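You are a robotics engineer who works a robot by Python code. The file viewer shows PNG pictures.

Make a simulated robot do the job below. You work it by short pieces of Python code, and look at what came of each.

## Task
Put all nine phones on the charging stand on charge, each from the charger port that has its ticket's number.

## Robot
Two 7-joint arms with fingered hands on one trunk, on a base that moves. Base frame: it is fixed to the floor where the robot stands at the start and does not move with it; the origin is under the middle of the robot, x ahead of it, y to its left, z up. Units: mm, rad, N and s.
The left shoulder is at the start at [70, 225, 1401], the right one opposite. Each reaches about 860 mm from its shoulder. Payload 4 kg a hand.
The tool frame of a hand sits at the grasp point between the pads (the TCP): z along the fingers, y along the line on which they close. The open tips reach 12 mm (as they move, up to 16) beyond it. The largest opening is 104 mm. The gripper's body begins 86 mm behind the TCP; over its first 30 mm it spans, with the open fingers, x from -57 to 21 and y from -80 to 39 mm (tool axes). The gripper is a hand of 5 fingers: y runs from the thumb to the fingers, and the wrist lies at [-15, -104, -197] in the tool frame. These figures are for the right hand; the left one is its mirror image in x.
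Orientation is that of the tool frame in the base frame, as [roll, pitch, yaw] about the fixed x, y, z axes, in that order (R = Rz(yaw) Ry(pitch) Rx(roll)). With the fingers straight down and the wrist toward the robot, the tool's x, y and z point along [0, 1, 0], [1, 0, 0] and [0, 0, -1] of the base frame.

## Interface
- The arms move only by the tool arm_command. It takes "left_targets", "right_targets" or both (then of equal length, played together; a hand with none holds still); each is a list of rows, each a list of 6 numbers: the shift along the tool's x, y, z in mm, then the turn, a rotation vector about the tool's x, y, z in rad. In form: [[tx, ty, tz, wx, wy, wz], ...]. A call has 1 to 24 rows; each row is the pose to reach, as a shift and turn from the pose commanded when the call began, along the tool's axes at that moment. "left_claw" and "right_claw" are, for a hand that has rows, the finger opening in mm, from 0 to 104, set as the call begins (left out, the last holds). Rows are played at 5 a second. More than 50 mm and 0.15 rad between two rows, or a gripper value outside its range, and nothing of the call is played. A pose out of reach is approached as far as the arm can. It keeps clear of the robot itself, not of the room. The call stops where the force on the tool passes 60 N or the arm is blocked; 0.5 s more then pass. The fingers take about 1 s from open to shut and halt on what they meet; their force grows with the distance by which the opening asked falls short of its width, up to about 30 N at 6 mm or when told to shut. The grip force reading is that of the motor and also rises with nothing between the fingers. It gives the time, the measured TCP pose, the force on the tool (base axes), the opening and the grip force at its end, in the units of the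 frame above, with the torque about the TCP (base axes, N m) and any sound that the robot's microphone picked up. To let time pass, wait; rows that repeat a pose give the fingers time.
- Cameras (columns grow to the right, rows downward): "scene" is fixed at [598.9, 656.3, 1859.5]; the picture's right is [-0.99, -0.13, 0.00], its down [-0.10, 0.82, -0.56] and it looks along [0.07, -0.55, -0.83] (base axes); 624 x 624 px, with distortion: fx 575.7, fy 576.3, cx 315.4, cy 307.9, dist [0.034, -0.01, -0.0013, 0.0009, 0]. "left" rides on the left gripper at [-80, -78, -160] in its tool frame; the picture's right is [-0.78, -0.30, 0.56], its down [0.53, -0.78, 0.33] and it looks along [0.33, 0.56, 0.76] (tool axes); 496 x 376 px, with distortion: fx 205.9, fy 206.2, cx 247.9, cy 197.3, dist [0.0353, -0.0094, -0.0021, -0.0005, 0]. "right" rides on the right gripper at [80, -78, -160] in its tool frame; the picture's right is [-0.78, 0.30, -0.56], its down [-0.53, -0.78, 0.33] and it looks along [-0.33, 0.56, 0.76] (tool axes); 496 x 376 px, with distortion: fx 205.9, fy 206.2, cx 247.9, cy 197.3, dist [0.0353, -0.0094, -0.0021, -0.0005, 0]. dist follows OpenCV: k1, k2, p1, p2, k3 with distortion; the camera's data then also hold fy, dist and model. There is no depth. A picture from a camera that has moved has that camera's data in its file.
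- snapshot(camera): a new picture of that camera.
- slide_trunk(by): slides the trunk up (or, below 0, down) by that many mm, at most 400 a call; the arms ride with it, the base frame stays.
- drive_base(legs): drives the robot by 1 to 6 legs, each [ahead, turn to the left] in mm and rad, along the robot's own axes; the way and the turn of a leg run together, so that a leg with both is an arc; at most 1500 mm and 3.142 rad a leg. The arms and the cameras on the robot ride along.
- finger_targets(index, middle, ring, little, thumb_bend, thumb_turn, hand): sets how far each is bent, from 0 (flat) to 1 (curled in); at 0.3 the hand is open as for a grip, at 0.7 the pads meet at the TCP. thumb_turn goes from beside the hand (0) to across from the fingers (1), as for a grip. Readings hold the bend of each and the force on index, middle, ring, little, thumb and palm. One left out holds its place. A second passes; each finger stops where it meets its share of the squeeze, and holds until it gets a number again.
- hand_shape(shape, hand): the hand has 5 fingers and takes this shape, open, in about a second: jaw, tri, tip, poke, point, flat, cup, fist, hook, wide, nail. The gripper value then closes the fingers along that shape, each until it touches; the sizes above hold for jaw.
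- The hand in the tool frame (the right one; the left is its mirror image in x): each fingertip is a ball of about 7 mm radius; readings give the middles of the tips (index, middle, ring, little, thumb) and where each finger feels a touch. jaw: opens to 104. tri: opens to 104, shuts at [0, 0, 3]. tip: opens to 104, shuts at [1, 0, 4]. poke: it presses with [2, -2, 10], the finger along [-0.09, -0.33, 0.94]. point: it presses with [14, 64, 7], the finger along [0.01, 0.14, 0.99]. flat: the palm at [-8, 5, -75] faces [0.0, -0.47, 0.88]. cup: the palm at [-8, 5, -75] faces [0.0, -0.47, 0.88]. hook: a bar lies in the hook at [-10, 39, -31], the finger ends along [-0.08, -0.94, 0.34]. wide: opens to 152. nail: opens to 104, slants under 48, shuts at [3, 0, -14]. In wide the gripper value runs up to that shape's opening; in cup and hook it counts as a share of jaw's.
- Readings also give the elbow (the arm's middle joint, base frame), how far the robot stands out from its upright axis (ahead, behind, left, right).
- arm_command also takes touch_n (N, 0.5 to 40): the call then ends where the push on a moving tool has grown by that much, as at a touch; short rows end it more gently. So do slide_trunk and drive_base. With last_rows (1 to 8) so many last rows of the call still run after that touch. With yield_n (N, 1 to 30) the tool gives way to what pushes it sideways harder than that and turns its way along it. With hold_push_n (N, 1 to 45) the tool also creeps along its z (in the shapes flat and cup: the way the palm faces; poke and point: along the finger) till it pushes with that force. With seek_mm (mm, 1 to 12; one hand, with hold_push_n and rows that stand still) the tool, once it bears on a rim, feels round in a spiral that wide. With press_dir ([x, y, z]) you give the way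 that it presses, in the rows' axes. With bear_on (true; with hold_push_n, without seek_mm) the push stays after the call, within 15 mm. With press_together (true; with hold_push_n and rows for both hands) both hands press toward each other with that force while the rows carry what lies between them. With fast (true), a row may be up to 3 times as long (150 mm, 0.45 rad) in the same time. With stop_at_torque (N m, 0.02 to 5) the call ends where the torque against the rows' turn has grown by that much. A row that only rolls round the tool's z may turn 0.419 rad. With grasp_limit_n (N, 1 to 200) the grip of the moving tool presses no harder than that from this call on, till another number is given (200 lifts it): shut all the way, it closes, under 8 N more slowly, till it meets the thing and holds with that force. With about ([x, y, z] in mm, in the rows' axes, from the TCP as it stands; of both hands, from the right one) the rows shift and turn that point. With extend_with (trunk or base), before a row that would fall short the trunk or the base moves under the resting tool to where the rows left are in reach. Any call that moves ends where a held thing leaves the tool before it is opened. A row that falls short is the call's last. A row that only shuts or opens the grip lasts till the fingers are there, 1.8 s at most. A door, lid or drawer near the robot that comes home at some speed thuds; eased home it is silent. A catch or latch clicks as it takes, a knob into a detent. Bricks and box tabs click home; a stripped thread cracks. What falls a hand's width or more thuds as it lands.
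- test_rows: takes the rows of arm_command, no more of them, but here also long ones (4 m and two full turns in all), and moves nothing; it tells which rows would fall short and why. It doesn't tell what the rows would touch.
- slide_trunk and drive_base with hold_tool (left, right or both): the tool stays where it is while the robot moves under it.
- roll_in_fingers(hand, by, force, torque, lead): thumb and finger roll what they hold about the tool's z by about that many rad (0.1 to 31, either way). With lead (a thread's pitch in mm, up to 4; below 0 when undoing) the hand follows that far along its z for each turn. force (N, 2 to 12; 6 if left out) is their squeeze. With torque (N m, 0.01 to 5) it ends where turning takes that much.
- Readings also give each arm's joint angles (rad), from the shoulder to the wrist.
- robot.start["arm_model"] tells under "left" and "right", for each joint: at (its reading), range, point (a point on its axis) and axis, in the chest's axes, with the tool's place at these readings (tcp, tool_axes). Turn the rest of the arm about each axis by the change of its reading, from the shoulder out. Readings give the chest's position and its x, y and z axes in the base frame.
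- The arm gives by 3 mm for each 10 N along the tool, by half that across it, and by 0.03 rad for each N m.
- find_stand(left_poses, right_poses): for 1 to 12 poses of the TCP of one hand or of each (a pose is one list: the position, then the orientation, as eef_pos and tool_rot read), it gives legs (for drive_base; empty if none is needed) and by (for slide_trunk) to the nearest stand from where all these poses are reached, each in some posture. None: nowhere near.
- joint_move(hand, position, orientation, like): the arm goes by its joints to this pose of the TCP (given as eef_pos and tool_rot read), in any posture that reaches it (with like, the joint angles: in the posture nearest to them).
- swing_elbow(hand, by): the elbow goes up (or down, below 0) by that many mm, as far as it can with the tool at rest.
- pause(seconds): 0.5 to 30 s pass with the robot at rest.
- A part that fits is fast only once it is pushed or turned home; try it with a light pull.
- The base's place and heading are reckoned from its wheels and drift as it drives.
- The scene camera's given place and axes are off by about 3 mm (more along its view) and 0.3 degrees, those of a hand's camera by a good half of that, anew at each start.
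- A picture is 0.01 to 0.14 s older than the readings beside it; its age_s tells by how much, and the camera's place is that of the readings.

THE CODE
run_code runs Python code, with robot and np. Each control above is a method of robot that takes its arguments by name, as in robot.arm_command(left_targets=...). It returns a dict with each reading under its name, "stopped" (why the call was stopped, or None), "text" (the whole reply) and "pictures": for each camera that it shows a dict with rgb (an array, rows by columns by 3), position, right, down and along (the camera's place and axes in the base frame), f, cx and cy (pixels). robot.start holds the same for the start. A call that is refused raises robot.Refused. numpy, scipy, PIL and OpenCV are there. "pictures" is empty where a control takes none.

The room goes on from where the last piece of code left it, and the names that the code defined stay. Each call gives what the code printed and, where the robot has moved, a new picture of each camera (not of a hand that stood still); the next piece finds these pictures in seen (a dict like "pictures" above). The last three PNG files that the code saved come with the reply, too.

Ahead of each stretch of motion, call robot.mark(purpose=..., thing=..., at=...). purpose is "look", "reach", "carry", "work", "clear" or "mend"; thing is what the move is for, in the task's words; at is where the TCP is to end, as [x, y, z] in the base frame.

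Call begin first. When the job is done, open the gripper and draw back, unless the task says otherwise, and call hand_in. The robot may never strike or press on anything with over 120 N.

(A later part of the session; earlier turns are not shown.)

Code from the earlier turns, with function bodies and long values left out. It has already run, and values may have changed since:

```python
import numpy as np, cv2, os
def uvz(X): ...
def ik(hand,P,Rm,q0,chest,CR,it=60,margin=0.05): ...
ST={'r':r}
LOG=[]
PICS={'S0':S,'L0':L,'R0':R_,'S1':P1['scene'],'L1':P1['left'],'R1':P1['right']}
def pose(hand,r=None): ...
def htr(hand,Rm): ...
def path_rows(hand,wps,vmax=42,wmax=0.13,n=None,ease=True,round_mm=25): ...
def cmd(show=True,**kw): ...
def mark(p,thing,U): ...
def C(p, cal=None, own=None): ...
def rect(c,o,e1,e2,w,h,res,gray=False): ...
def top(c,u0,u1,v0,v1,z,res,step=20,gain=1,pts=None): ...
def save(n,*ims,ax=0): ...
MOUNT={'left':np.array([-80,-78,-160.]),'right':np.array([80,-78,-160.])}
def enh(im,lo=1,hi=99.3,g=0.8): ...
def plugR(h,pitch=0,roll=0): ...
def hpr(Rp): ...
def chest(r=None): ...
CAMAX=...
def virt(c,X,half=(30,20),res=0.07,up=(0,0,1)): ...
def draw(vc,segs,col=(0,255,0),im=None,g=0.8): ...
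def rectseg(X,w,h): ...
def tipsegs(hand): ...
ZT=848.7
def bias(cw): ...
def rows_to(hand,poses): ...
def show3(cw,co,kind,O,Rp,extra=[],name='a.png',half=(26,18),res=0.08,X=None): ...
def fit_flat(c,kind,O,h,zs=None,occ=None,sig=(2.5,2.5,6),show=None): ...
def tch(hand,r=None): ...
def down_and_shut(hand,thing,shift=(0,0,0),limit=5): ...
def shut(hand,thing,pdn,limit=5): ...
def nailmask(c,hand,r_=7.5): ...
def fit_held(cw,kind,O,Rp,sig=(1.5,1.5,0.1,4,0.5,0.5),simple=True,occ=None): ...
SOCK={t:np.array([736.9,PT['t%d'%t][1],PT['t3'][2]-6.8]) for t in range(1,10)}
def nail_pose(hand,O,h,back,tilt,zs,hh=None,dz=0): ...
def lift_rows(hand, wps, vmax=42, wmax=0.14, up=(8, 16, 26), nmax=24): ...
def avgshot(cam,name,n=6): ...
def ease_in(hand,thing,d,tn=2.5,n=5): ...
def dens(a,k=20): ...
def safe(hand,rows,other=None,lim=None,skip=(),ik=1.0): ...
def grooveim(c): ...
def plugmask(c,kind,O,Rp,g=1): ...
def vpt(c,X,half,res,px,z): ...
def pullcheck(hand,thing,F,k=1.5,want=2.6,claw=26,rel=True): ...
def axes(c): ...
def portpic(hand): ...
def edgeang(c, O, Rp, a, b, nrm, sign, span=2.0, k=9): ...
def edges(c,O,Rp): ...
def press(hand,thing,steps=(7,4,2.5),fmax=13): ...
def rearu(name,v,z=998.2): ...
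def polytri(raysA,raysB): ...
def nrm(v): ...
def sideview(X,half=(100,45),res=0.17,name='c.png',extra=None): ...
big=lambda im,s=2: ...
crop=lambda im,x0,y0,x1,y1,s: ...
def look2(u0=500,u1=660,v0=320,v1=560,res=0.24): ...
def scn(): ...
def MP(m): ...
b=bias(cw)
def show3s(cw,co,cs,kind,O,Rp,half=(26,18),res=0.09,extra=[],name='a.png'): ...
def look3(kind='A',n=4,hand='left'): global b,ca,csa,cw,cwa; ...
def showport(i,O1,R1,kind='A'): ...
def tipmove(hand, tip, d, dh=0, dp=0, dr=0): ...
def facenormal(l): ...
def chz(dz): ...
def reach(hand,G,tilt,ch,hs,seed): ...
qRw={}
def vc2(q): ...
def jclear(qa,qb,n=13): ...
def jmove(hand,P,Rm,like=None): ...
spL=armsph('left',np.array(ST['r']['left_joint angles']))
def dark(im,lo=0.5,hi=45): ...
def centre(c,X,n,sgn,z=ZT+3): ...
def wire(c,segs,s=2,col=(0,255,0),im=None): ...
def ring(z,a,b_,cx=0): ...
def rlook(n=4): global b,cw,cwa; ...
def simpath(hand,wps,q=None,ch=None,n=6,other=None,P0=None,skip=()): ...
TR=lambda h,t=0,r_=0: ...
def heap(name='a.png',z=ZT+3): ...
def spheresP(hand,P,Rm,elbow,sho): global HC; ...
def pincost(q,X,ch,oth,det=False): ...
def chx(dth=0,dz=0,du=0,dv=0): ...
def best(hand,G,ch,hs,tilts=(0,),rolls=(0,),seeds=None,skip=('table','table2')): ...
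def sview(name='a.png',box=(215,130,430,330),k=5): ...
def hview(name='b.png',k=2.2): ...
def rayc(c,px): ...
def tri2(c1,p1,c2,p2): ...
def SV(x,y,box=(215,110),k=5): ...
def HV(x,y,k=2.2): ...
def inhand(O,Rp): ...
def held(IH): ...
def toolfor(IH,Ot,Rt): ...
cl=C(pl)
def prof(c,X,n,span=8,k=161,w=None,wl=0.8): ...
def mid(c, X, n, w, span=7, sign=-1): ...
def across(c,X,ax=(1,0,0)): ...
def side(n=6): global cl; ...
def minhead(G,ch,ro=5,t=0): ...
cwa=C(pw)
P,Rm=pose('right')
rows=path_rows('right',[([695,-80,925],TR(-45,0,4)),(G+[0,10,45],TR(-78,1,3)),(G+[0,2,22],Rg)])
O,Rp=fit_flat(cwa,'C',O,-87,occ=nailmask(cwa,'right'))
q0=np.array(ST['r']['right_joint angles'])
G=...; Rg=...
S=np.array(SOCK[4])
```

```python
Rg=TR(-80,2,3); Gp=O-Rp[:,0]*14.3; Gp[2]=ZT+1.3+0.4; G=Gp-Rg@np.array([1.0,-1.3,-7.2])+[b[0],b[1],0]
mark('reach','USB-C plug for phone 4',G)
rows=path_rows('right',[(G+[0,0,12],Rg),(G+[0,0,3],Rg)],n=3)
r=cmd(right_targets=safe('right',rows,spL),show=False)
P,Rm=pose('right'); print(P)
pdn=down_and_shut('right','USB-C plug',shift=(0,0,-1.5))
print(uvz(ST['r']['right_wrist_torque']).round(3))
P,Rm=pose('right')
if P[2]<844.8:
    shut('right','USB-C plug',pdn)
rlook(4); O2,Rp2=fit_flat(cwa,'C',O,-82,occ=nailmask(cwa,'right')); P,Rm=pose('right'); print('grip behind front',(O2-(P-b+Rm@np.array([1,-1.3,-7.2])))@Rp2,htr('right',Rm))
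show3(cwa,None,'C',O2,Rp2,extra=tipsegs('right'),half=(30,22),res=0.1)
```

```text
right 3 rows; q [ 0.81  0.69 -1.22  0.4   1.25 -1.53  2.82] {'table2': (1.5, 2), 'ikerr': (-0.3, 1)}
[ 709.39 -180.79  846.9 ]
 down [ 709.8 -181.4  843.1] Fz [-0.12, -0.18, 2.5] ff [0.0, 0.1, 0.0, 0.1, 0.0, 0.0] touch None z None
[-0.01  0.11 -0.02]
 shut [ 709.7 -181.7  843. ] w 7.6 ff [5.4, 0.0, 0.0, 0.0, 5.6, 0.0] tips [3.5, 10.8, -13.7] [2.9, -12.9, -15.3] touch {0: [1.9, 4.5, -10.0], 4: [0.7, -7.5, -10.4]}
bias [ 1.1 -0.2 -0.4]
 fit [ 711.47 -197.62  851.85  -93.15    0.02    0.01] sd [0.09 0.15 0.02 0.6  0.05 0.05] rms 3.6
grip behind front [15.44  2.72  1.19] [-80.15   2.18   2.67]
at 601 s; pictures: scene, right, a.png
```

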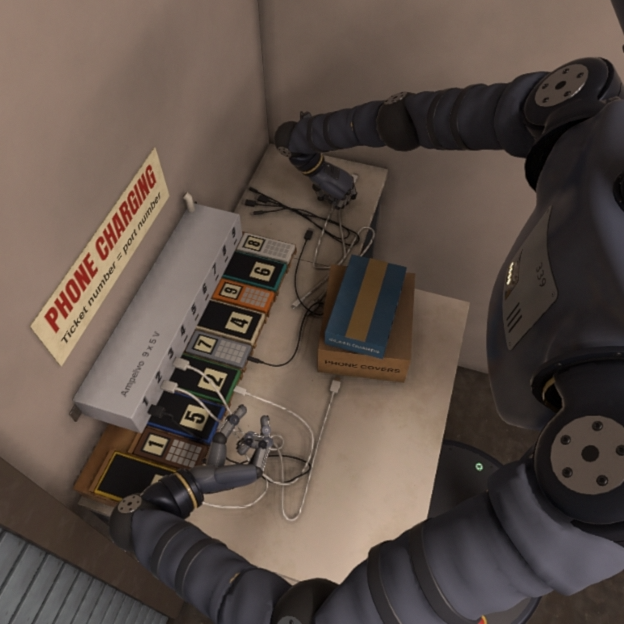

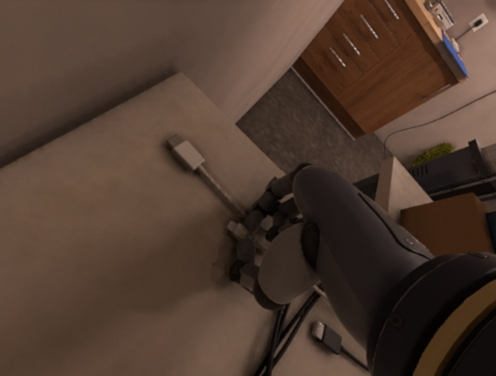

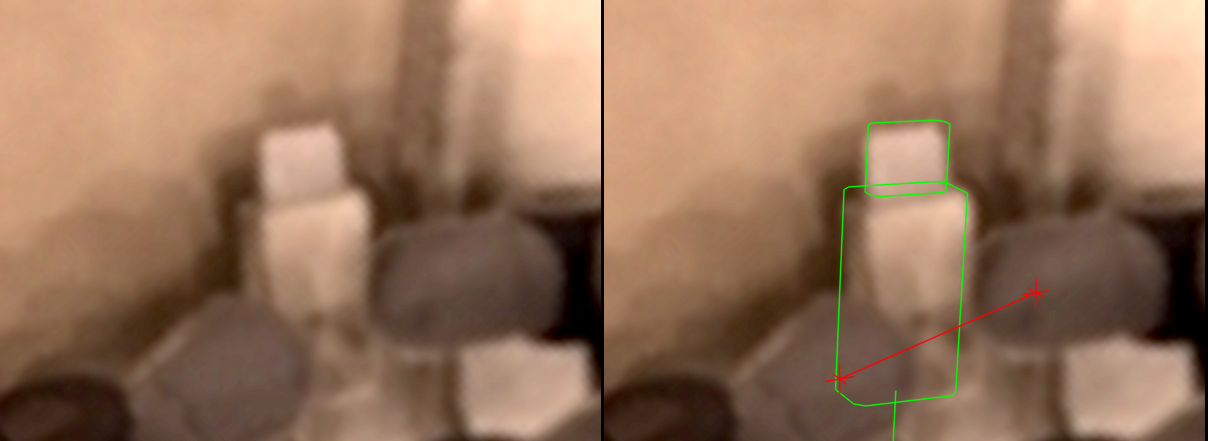

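```python
O2=np.array([711.3,-196.3,851.85]); Rp2=plugR(-81.5)
IH=inhand(O2,Rp2); print(IH[0])
Pt,Rt_=toolfor(IH,S+[-20,0,0],plugR(0,0,0)); print(Pt,htr('right',Rt_))
mark('carry','USB-C plug for phone 4',Pt)
w=[([712,-160,910],TR(-66,2,4)),([722,-95,980],TR(-35,1,10)),([738,10,1015],TR(0,0,14)),([742,120,1000],TR(10,0,13)),([715,215,945],TR(5,1,7)),(Pt+[0,0,8],Rt_)]
rows=lift_rows('right',w,vmax=40,up=(6,14,24)); print(len(rows))
r=cmd(right_targets=safe('right',rows,spL),grasp_limit_n=18)
rlook(4); side(); cs=scn(); hview()
Oe,Rpe=held(IH); print(Oe,hpr(Rpe))
show3(cwa,cl,'C',Oe,Rpe,extra=rectseg(S,9,3.4),half=(30,20),res=0.1)
```

```text
[15.37 -0.59 -7.88]
[702.97 240.05 897.61] [1.35 2.18 2.67]
22
right 22 rows; q [ 0.86  0.33 -1.5   1.43  0.71 -1.89  2.85] {'table2': (4.3, 0), 'stand': (21.7, 21), 'charger': (42.0, 21), 'blue': (38.5, 21), 'brown': (32.5, 21), 'ikerr': (-0.2, 0)}
t 606.0 stopped None
  right P [699.4 240.6 906.9] h/t/r [1.7 2.2 3.1] F [-0.3  0.7 -0.3] w 5.6 g 18.3 tips [4.0, 9.1, -13.5] [2.3, -13.2, -15.1] ff [15.4, 0.0, 0.0, 0.0, 15.8, 0.0] elb [ 581.   50. 1190.] q [ 0.85  0.34 -1.49  1.46  0.7  -1.9   2.85]
  >> right joints allow a turn about the tool's z of: [0.349, -6.283]
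R234 own [-0.23 -0.25 -0.59 -1.62 -0.33  0.48] rms px 0.63
bias [ 0.1 -0.1 -0.5]
[714.4  241.28 915.87] [ 0.34 -0.01  0.46]
at 606 s; pictures: scene, right, b.png, a.png
```

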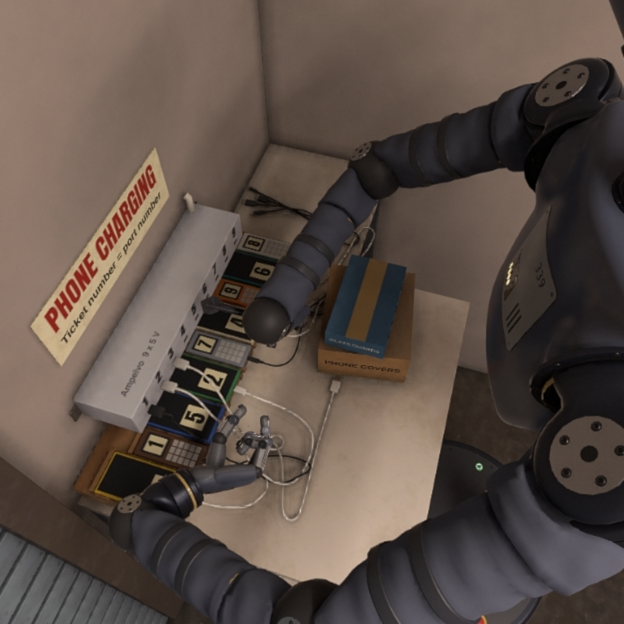

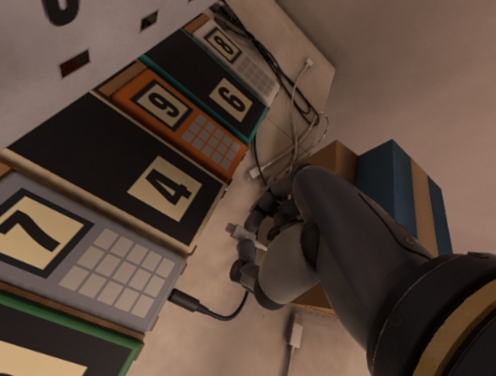

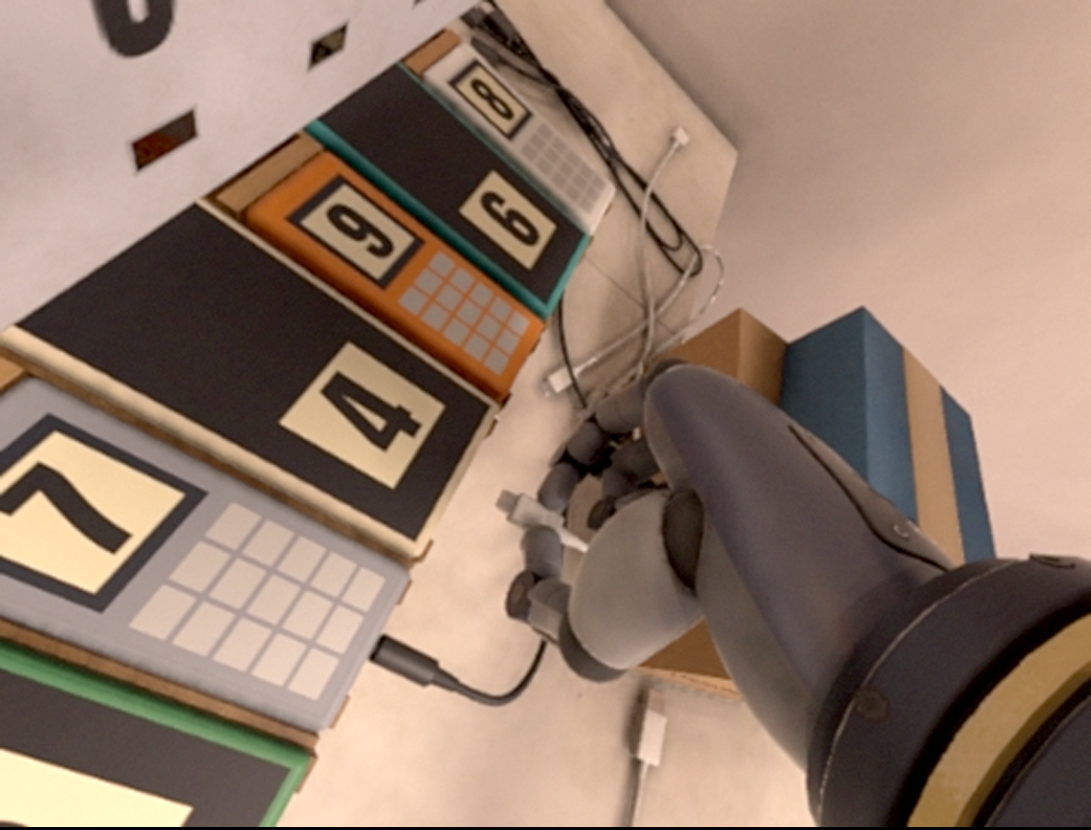

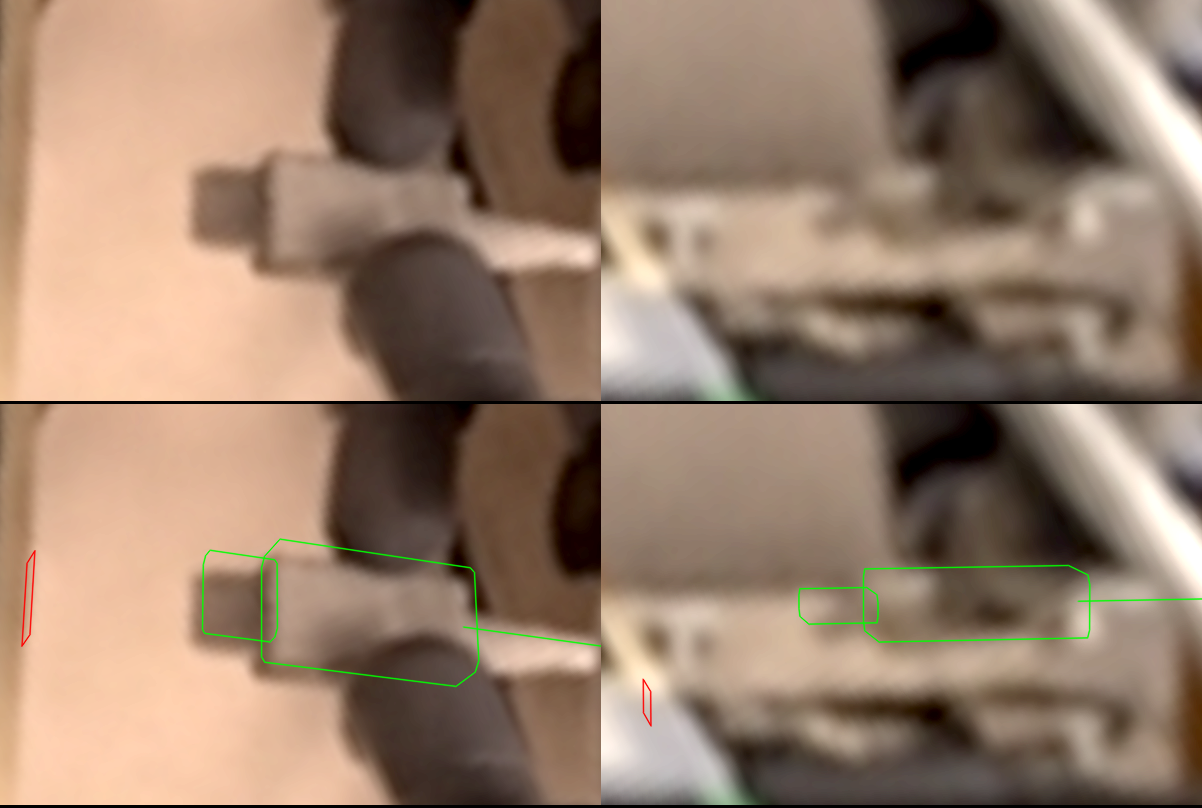

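```python
Of,Rf=fit_held(cwa,'C',Oe+[0.8,1.6,0],Rpe,sig=(1.5,1.5,0.02,4,0.02,0.02))
def edgesC(c,O,Rp):
    print(' metal L',edgeang(c,O,Rp,(1.2,4.0,-0.6),(6,4.0,-0.6),(0,1,0),1),' metal R',edgeang(c,O,Rp,(1.2,-4.0,0.6),(6,-4.0,0.6),(0,1,0),-1),' tip',edgeang(c,O,Rp,(6.8,-3,-1.2),(6.8,3,-1.2),(1,0,0),1),
      ' body L',edgeang(c,O,Rp,(-7,5.75,-2.6),(-1.5,5.75,-2.6),(0,1,0),1),' body R',edgeang(c,O,Rp,(-7,-5.75,2.6),(-1.5,-5.75,2.6),(0,1,0),-1),' junction',edgeang(c,O,Rp,(0,-4,3.15),(0,4,3.15),(1,0,0),-1))
edgesC(cwa,Of,Rf)
X=Of+[-27,0,0]; print('relief',mid(cwa,Of+Rf@[-25,0,0],across(cwa,X),(1,0,0),span=4.5,sign=1),mid(cwa,Of+Rf@[-31,0,0],across(cwa,X),(1,0,0),span=4.5,sign=1))
show3(cwa,cl,'C',Of,Rf,extra=rectseg(S,9,3.4),half=(24,16),res=0.08)
```

```text
fit [715.58 243.02 915.87  -0.14  -0.01   0.46] sd [0.06 0.05 0.02 0.19 0.02 0.02] rms 8.1
 metal L (np.float64(1.9), np.float64(0.17), np.float64(0.14))  metal R (np.float64(7.7), np.float64(0.1), np.float64(0.09))  tip (np.float64(0.0), np.float64(0.01), np.float64(0.03))  body L (np.float64(1.3), np.float64(-0.04), np.float64(0.05))  body R (np.float64(nan), np.float64(nan), np.float64(nan))  junction (np.float64(0.5), np.float64(-0.05), np.float64(0.17))
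relief (np.float64(-0.38), np.float64(4.54)) (np.float64(-0.46), np.float64(4.02))
at 606 s; pictures: a.png
```

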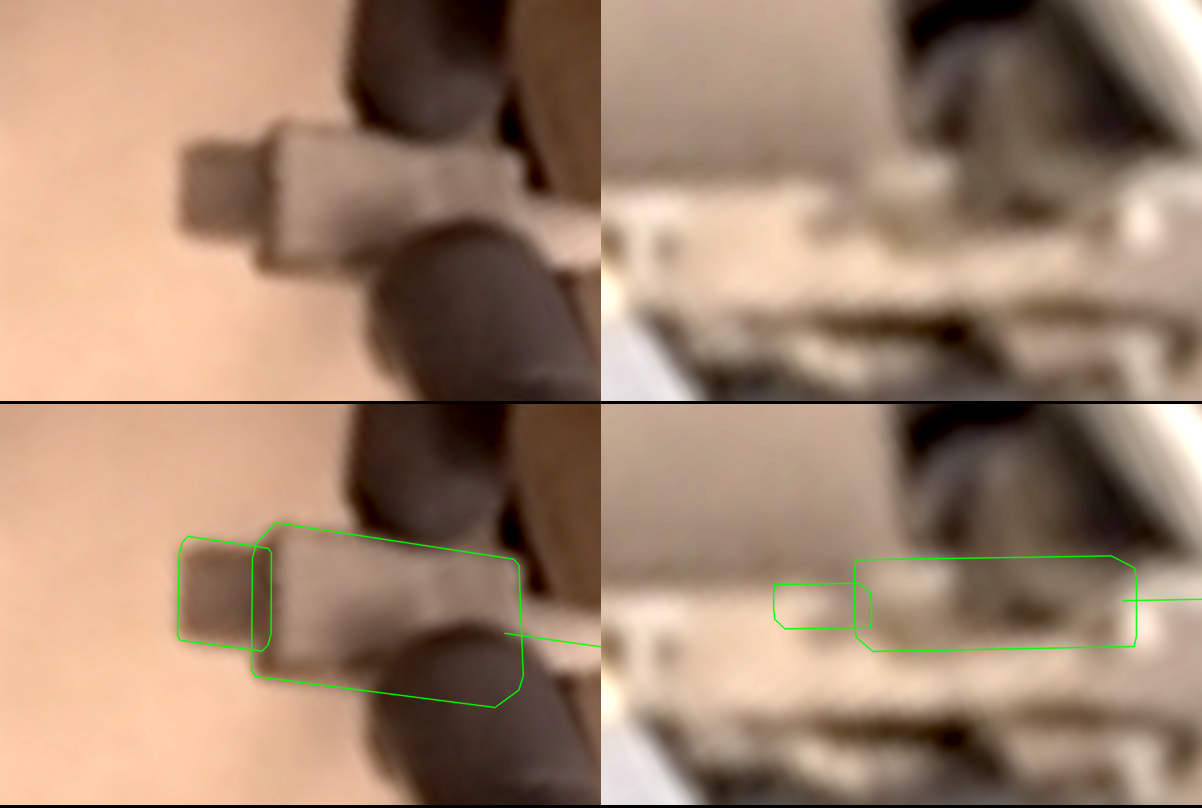

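```python
Of=np.array([715.58,243.05,915.7]); Rf=plugR(0.7,-0.3,0.5); IH=inhand(Of,Rf)
Pt,Rt_=toolfor(IH,S+[-6.8-3,0,0],plugR(0,0,0))
mark('carry','USB-C plug for phone 4',Pt)
rows=path_rows('right',[(Pt,Rt_)],n=3); rows+=[rows[-1]]
r=cmd(right_targets=safe('right',rows,spL))
rlook(4); side()
Oe,Rpe=held(IH); print(Oe,hpr(Rpe))
Of,Rf=fit_held(cwa,'C',Oe,Rpe,sig=(1.5,1.5,0.02,4,0.02,0.02)); print('to socket',S-Of); edgesC(cwa,Of,Rf)
show3(cwa,cl,'C',Of,Rf,extra=rectseg(S,9,3.4),half=(24,16),res=0.08)
```

```text
right 4 rows; q [ 0.85  0.32 -1.49  1.39  0.69 -1.87  2.83] {'stand': (13.0, 3), 'charger': (31.3, 3), 'blue': (38.7, 0), 'brown': (32.3, 0), 'ikerr': (-0.2, 1)}
t 606.9 stopped None
  right P [711.8 237.7 898.8] h/t/r [1.2 2.4 2.4] F [ 1.1 -0.4 -0.6] w 5.6 g 18.0 tips [4.0, 9.1, -13.5] [2.3, -13.2, -15.1] ff [15.3, 0.0, 0.1, 0.0, 15.8, 0.0] elb [ 581.   54. 1188.] q [ 0.85  0.32 -1.49  1.39  0.69 -1.88  2.82]
  >> right joints allow a turn about the tool's z of: [0.349, -6.283]
R236 own [-0.29 -0.28 -0.49 -2.2   0.41  2.45] rms px 0.36
bias [-0.  -0.3 -0.1]
[728.03 240.31 907.23] [ 0.21 -0.12 -0.24]
 fit [727.83 240.18 907.23  -2.1   -0.12  -0.24] sd [0.06 0.05 0.02 0.25 0.02 0.02] rms 11.1
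to socket [ 9.07  0.57 -0.77]
 metal L (np.float64(-2.4), np.float64(0.28), np.float64(0.09))  metal R (np.float64(8.5), np.float64(0.22), np.float64(0.05))  tip (np.float64(0.5), np.float64(0.14), np.float64(0.03))  body L (np.float64(1.7), np.float64(-0.14), np.float64(0.05))  body R (np.float64(nan), np.float64(nan), np.float64(nan))  junction (np.float64(-1.0), np.float64(0.02), np.float64(0.13))
at 607 s; pictures: scene, right, a.png
```

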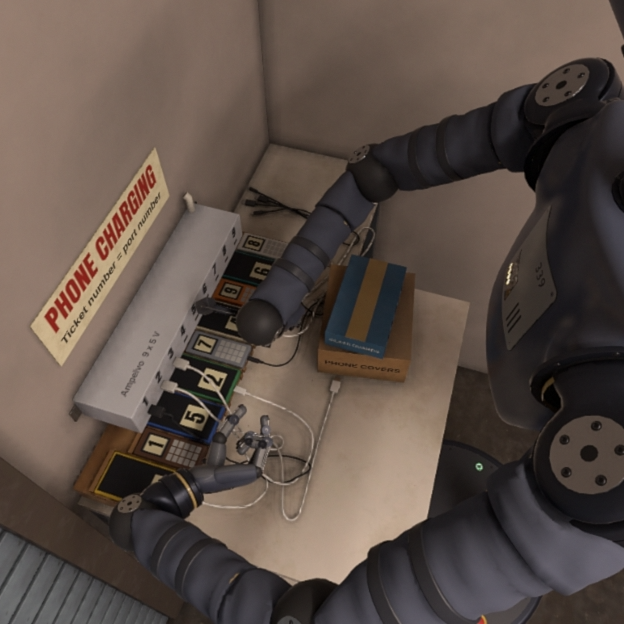

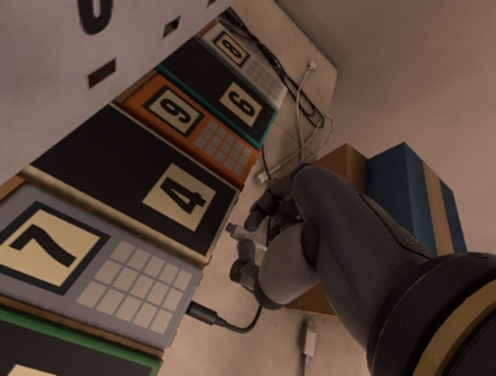

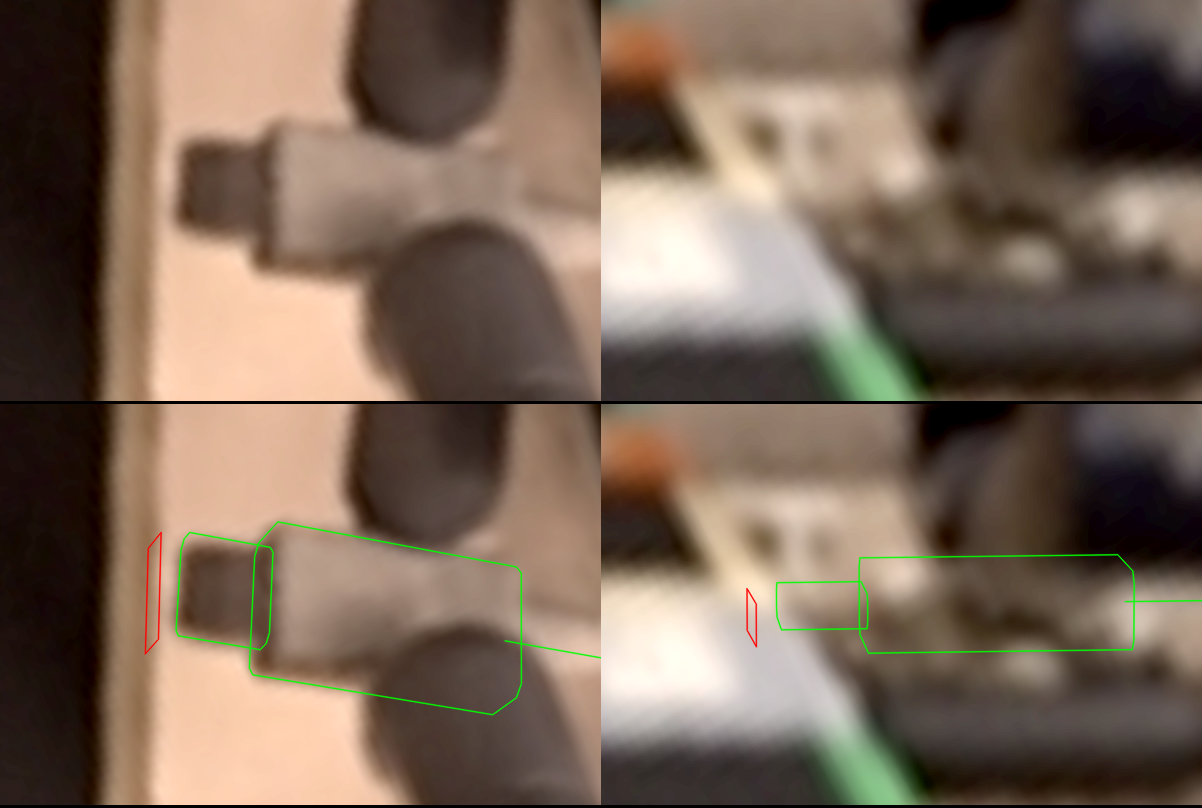

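```python
r=ease_in('right','plug USB-C into phone 4',[6.5,0.4,-0.4],tn=2.5,n=5)
rlook(3); Oe,Rpe=held(IH); print(Oe,'depth',Oe[0]+6.8-S[0])
show3(cwa,None,'C',Oe,Rpe,extra=rectseg(S,9,3.4),half=(24,16),res=0.08)
```

```text
moved [ 4.1  1.5 -1.7] F [-1.4  0.8  0. ] w 5.6 stopped in row 6 (right hand): the force on the tool changed by as much as was asked; the commanded pose now lies on the row's line, as far along as the tool got [] {0: [-0.5, 3.9, -7.8], 4: [0.3, -8.2, -8.9]}
R237 own [ 0.48 -0.11 -0.95 -0.47 -0.41  0.53] rms px 0.58
bias [ 0.6 -0.  -0.9]
[731.5  241.46 906.32] depth 1.398212452100779
at 609 s; pictures: scene, right, a.png
```

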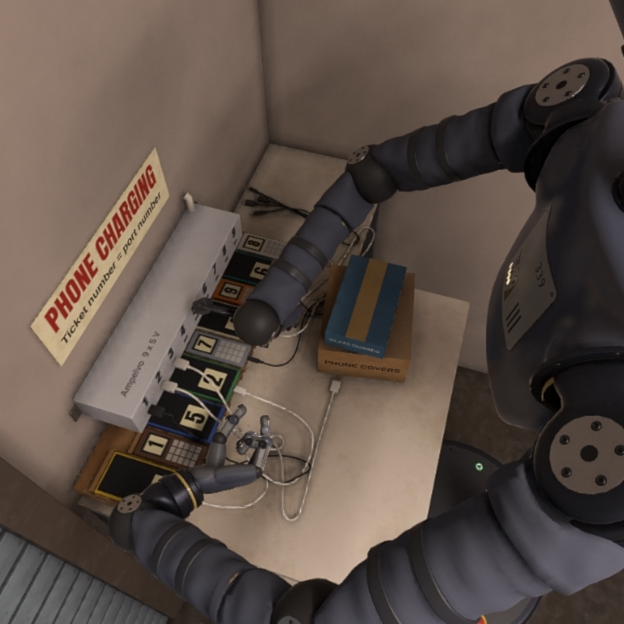

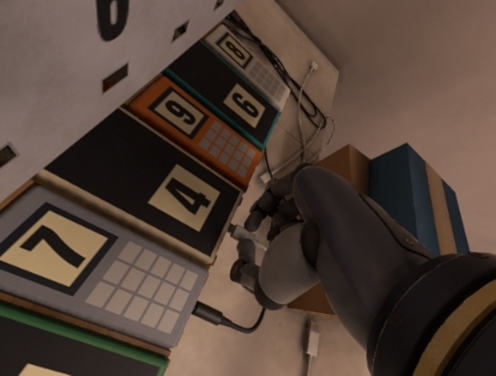

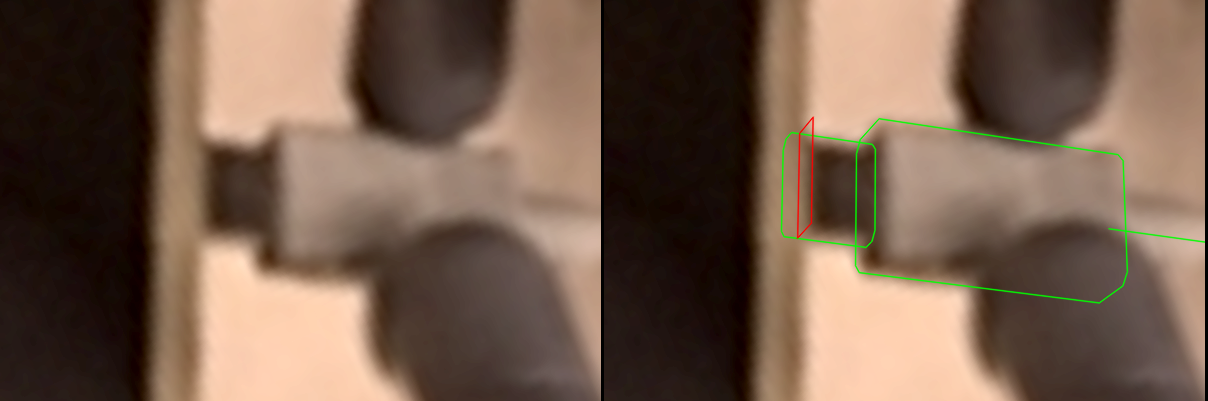

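```python
F,heard=press('right','USB-C into phone 4',steps=(4,3,2.5,2))
print(F,heard)
rlook(3); Oe,Rpe=held(IH); print(Oe)
show3(cwa,None,'C',S,plugR(0),extra=rectseg(S,9,3.4),half=(24,16),res=0.08)
```

```text
P [716.1 239.6 897. ] F [-6.7 -0.4  0.9] w 5.6 ff 15.7 touch [-0.6, 4.5, -8.4] [-0.2, -7.4, -8.8] [] None
 P [718.  238.1 897.7] F [-9.3 -0.   1.1] w 5.6 ff 15.4 touch [-0.6, 3.8, -7.6] [-2.0, -8.1, -9.3] [] None
 P [722.2 239.  897.6] F [-7.1  0.1  0.6] w 5.5 ff 16.6 touch [0.1, 3.9, -6.5] [-1.6, -8.3, -7.9] [] None
 P [724.2 237.7 897.1] F [-5.5 -0.4  0.7] w 5.4 ff 15.5 touch [0.2, 3.9, -6.6] [-1.7, -7.7, -7.1] [] None
[-5.46 -0.41  0.66] []
R238 own [ 0.24  0.21 -1.08 -0.15  0.2   0.66] rms px 0.54
bias [-0.2 -0.9 -0.3]
[740.61 240.91 905.75]
at 613 s; pictures: scene, right, a.png
```

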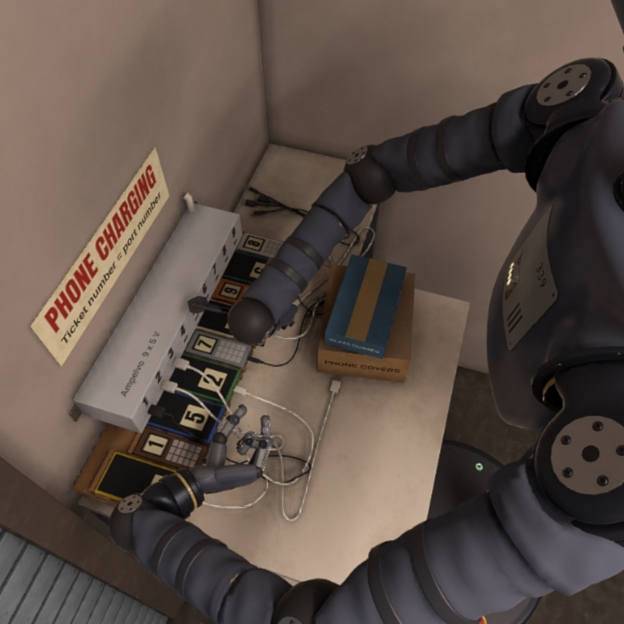

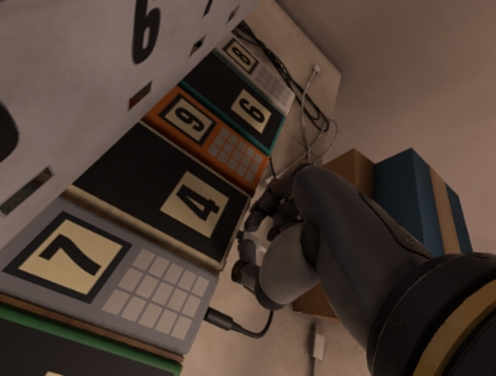

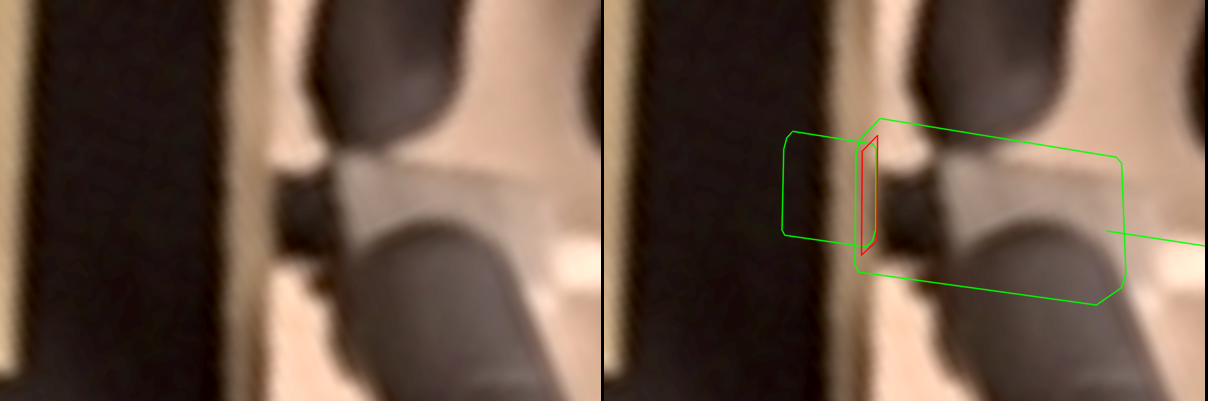

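```python
side(10); rlook(6); print(tch('right'),ST['r']['right_fingertips'],ST['r']['right_width'])
Og=np.array([731.3,240.9,903.5])
show3(cwa,cl,'C',Og,plugR(0),extra=rectseg(S,9,3.4)+tipsegs('right'),half=(30,20),res=0.1)
ps=avgshot('scene','Sa',6); ps['pre']=True; csa=C(ps); save('b.png',draw(virt(csa,Og+[-25,0,0],(70,50),0.16),[]))
print([ (l['time'],l['left_width'],l['left_finger forces'][0],l.get('left_touch',[None]*5)[0],l.get('left_touch',[None]*5)[4]) for l in LOG if 4.5<l['left_width']<8 and l.get('left_touch')][:40])
```

```text
R239 own [ 0.23  0.21 -1.08 -0.15  0.21  0.7 ] rms px 0.54
bias [-0.2 -0.9 -0.3]
{0: [0.2, 3.9, -6.6], 4: [-1.7, -7.7, -7.1]} [[4.0, 9.1, -13.5], [-7.9, -1.8, -58.0], [-25.2, -5.2, -64.9], [-37.7, -4.9, -70.3], [1.9, -13.4, -15.5]] 5.4
[(19.2, 5.5, 8.4, [-0.3, 4.5, -7.4], [0.9, -7.8, -7.2]), (20.4, 5.3, 5.0, [-0.4, 4.4, -7.1], [0.6, -8.0, -7.1]), (39.6, 6.9, 6.6, [-1.8, 5.2, 3.8], [0.0, -7.3, 2.9]), (41.8, 6.0, 19.0, [-0.8, 6.0, 4.3], [-0.3, -6.1, 2.9]), (43.0, 6.0, 18.8, [-1.1, 5.7, 3.8], [-1.1, -6.0, 2.7]), (47.2, 5.3, 18.7, [-1.0, 5.9, 4.2], [-1.4, -5.7, 3.1]), (48.3, 5.3, 18.5, [-0.8, 5.8, 4.0], [-2.0, -6.2, 3.1]), (49.4, 5.6, 18.6, [-0.9, 5.3, 3.3], [-1.4, -6.5, 3.0]), (59.5, 7.4, 5.0, [2.3, 2.1, 8.5], [5.7, -11.4, 8.3]), (102.1, 7.9, 7.1, [-4.0, 7.8, -10.2], [-2.1, -7.2, -12.6]), (103.7, 5.7, 15.5, [-0.3, 4.4, -9.2], [0.5, -7.8, -8.8]), (105.1, 5.7, 15.5, [0.0, 4.5, -9.0], [-0.1, -7.8, -8.5]), (105.8, 5.7, 15.3, [0.3, 4.6, -8.8], [0.2, -8.2, -8.5]), (111.7, 5.2, 17.4, [-1.0, 5.7, -7.8], [3.7, -7.8, -9.5]), (135.5, 6.4, 16.4, [-3.6, 5.0, -14.1], [-3.0, -6.3, -14.2]), (137.4, 6.4, 16.4, [-4.8, 5.2, -14.2], [-3.6, -6.9, -14.4]), (138.5, 6.4, 16.2, [-3.3, 5.1, -14.3], [-2.9, -7.3, -12.8]), (140.2, 6.4, 16.7, [-4.7, 4.9, -13.5], [-2.6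, -6.7, -13.9]), (141.3, 6.4, 16.5, [-4.6, 5.6, -13.2], [-2.0, -7.0, -14.9]), (142.4, 6.3, 16.6, [-4.1, 5.0, -13.7], [-0.2, -7.1, -14.9]), (143.5, 6.3, 16.6, [-2.6, 5.1, -13.8], [-1.0, -5.6, -15.5]), (145.0, 6.2, 17.0, [-3.0, 4.8, -13.9], [-1.6, -6.2, -14.9]), (146.5, 5.8, 17.1, [-4.1, 5.2, -14.7], [-3.4, -7.2, -14.6]), (147.1, 5.8, 16.5, [-4.1, 5.4, -14.0], [-2.5, -6.5, -14.5]), (170.4, 5.4, 3.9, [-6.0, 4.5, -12.2], [-1.8, -4.4, -13.8]), (218.8, 7.3, 22.6, [-1.5, 5.9, -7.9], [-3.8, -10.2, -7.2])]
at 613 s; pictures: a.png, b.png
```

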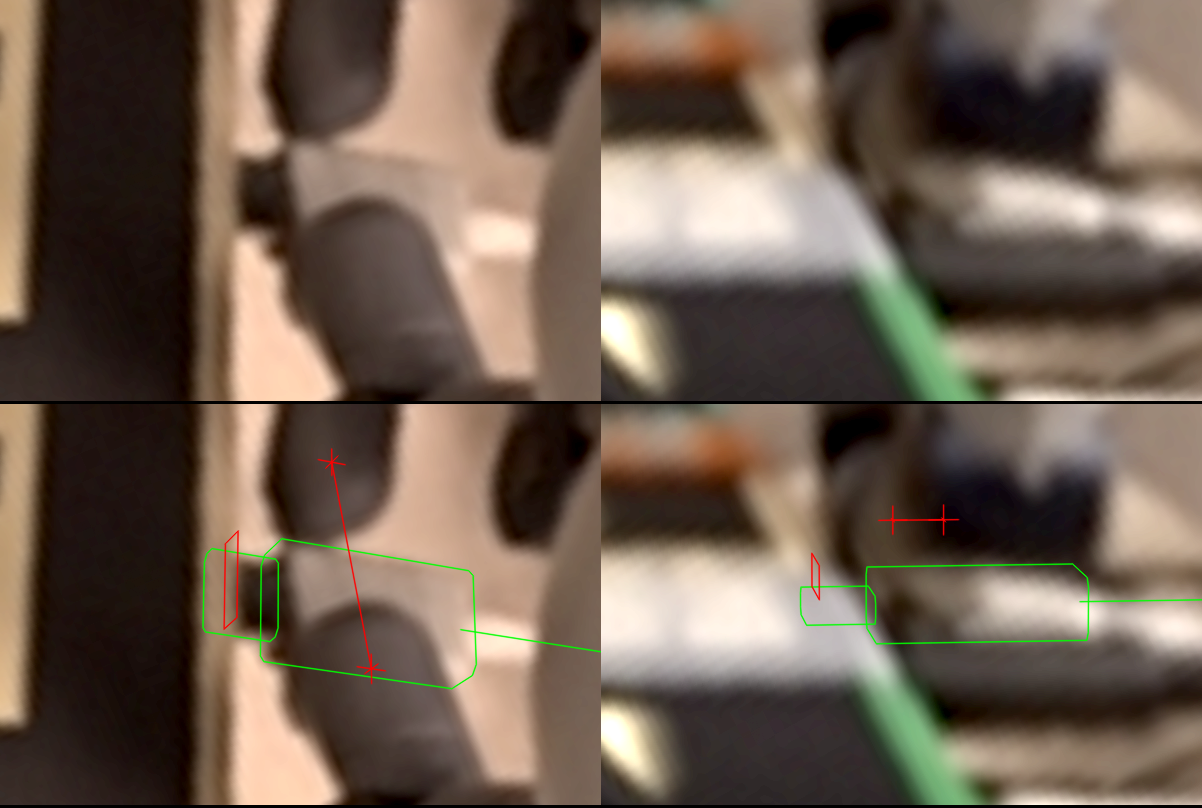

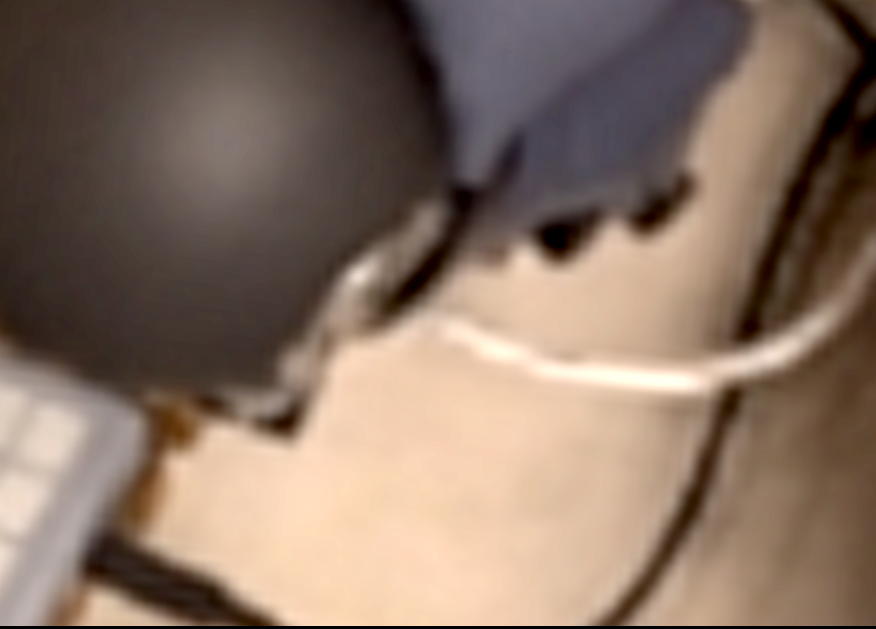

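```python
names=[k for k in PICS if k.startswith('R23')]; print(names)
ims=[]
def toolview(p,half=(22,22),res=0.1):
    # view of the grip in tool axes, from a hand picture
    c=dict(p); c['position']=MOUNT['right'].copy(); A=CAMAX['right']; c['right'],c['down'],c['along']=A
    return c
for k in ['R233','R234','R236','R237','R238']:
    c=toolview(PICS[k]); im=rect(c,[6,-1,-9],[-1,0,0],[0,-1,0],50,50,0.14); im=np.ascontiguousarray(enh(im))
    for y in range(-20,21,5): cv2.line(im,(0,int((25-(y+1))/0.14)),(8,int((25-(y+1))/0.14)),(0,255,255),1); cv2.line(im,(170,int((25-(y+1))/0.14)),(174,int((25-(y+1))/0.14)),(0,255,255),1)
    ims.append(im)
save('a.png',np.concatenate(ims[:3],1),np.concatenate(ims[3:],1))
```

```text
['R23', 'R230', 'R231', 'R232', 'R233', 'R234', 'R236', 'R237', 'R238', 'R239']
at 613 s; pictures: a.png
```

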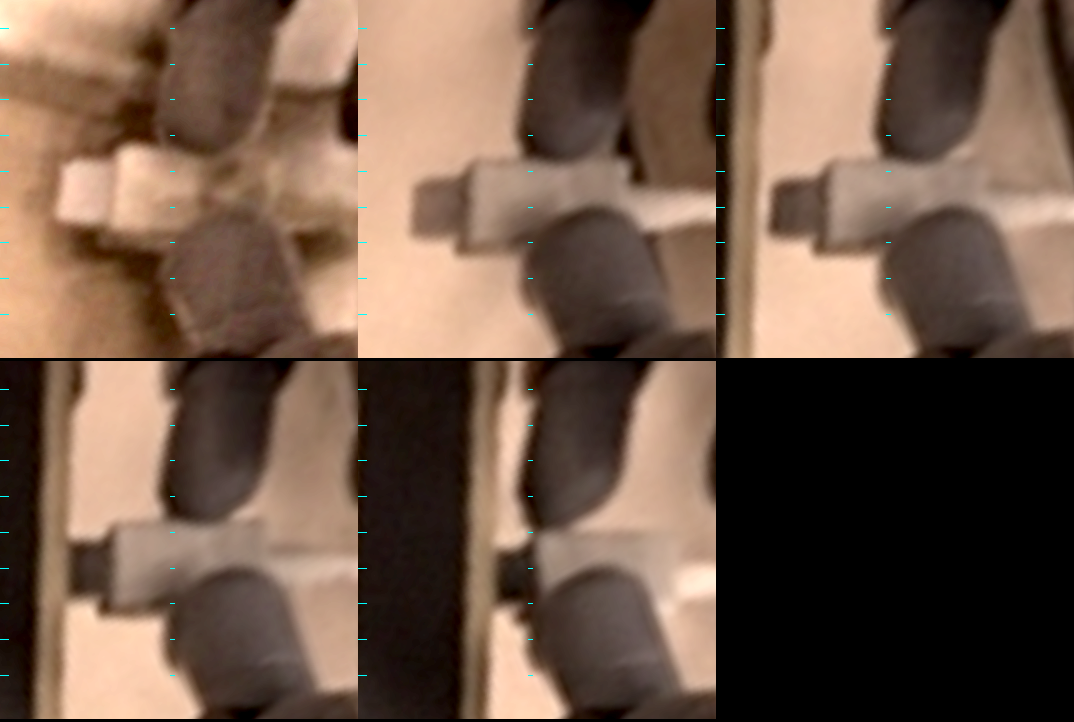

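```python
P,Rm=pose('right')
Rg=TR(4,1,0); Gd=np.array([709,224,850.5])
mark('mend','USB-C plug for phone 4',Gd)
w=[(P+[-4,0,0],Rm),(P+[-9,0,0],Rm),(P+[-15,-3,-3],Rm),([708,230,880],TR(3,1,1)),([709,225,862],Rg),(Gd+[0,0,3],Rg),(Gd,Rg)]
rows=rows_to('right',w)
r=cmd(right_targets=safe('right',rows,spL,lim=dict(charger=3,brown=3,stand=-4)))
print(tch('right')); rlook(3); hview()
save('a.png',enh(top(cwa,670,745,185,265,ZT+4,0.1,step=10),g=0.9))
```

```text
right 7 rows; q [ 0.81  0.28 -1.55  1.24  0.64 -1.77  2.75] {'table': (6.9, 6), 'stand': (-1.6, 6), 'charger': (19.0, 4), 'blue': (44.5, 2), 'brown': (26.9, 5), 'cordsA': (41.2, 6), 'ikerr': (-0.2, 5)}
t 614.4 stopped None
  right P [711.1 224.7 850.5] h/t/r [4. 1. 0.] F [ 0.5  0.3 -0.3] w 0.0 g 17.9 tips [6.3, -6.0, -22.1] [2.0, -9.0, -12.3] ff [0.6, 0.0, 0.0, 0.0, 0.0, 0.1] elb [ 568.   70. 1174.] q [ 0.8   0.27 -1.53  1.23  0.62 -1.78  2.74]
  >> right joints allow a turn about the tool's z of: [1.222, -6.283]
{0: [4.3, 6.4, -13.4]}
R240 own [-1.15  0.31 -1.09 -0.29 -1.25  1.01] rms px 0.78
bias [-0.9 -0.7 -0.3]
at 615 s; pictures: scene, right, b.png, a.png
```

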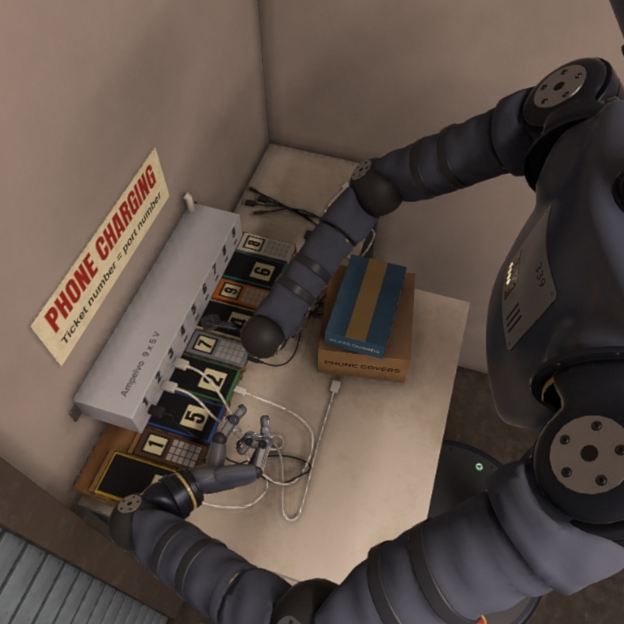

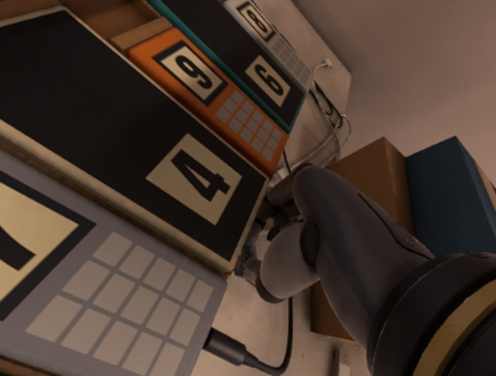

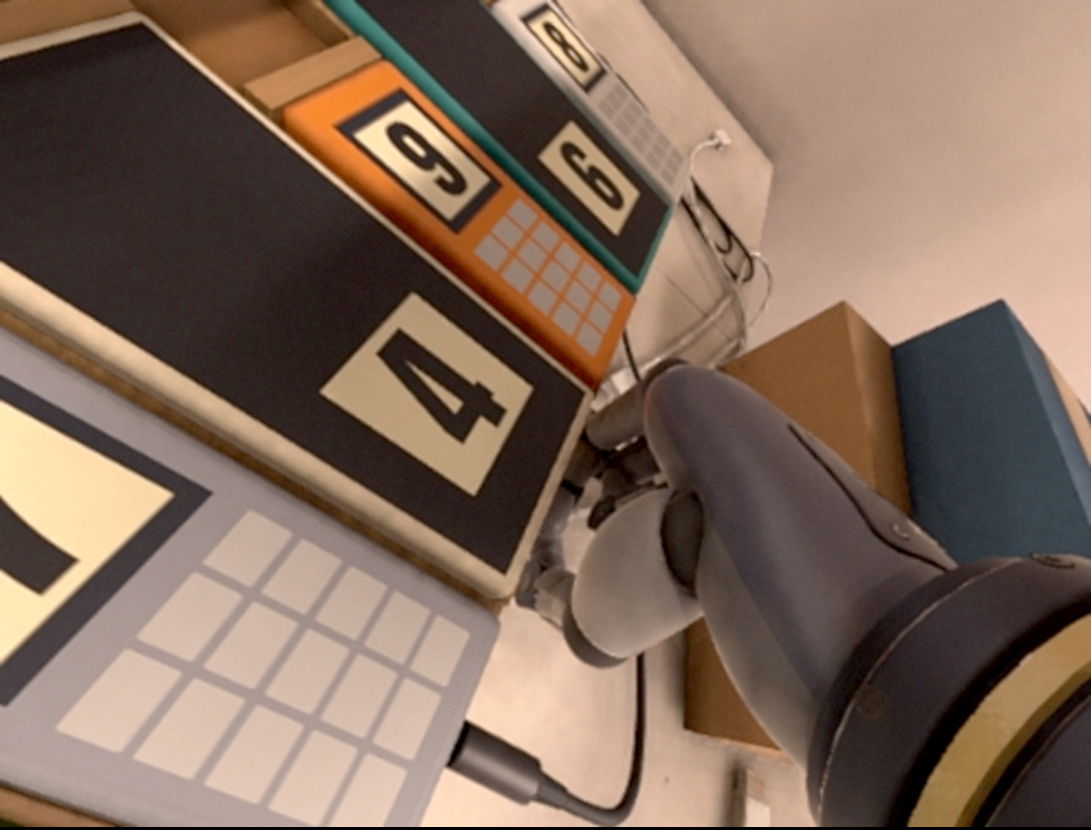

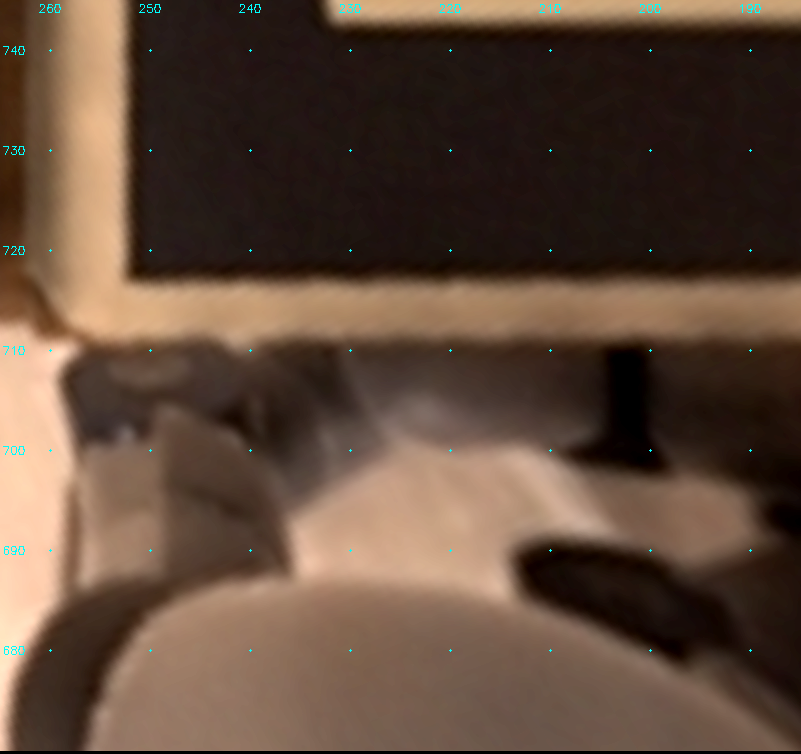

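```python
P,Rm=pose('right')
mark('mend','USB-C plug for phone 4',[690,222,900])
rows=rows_to('right',[(P+[-2,0,8],Rm),(P+[-8,0,25],Rm),(P+[-18,2,50],TR(20,1,0))][:2])+path_rows('right',[(P+[-18,2,45],TR(11,1,0))],n=1)+path_rows('right',[(P+[-22,2,55],TR(18,1,0))],n=1)
r=cmd(right_targets=safe('right',rows,spL,lim=dict(charger=3,brown=3,stand=-4)),right_claw=22.)
rlook(4); hview(); cs=scn()
save('a.png',enh(top(cwa,640,760,160,280,ZT+4,0.14,step=10),g=0.9))
```

```text
right 4 rows; q [ 0.86  0.4  -1.59  1.59  0.59 -1.89  2.68] {'table': (14.8, 0), 'stand': (1.9, 0), 'charger': (19.0, 0), 'blue': (30.9, 3), 'brown': (22.1, 3), 'ikerr': (-0.2, 0)}
t 615.9 stopped None
  right P [689.9 226.4 906.4] h/t/r [17.8  0.9  0. ] F [ 0.2  0.2 -0.7] w 21.8 g 0.1 tips [3.4, 18.2, -14.2] [2.9, -19.4, -15.0] ff [0.0, 0.1, 0.0, 0.1, 0.0, 0.0] elb [ 578.   31. 1196.] q [ 0.86  0.4  -1.59  1.58  0.6  -1.88  2.67]
  >> right joints allow a turn about the tool's z of: [0.524, -6.283]
R241 own [-0.25  0.71 -0.81 -0.    0.11  0.31] rms px 0.56
bias [ 0.2 -1.  -0.5]
at 616 s; pictures: scene, right, b.png, a.png
```

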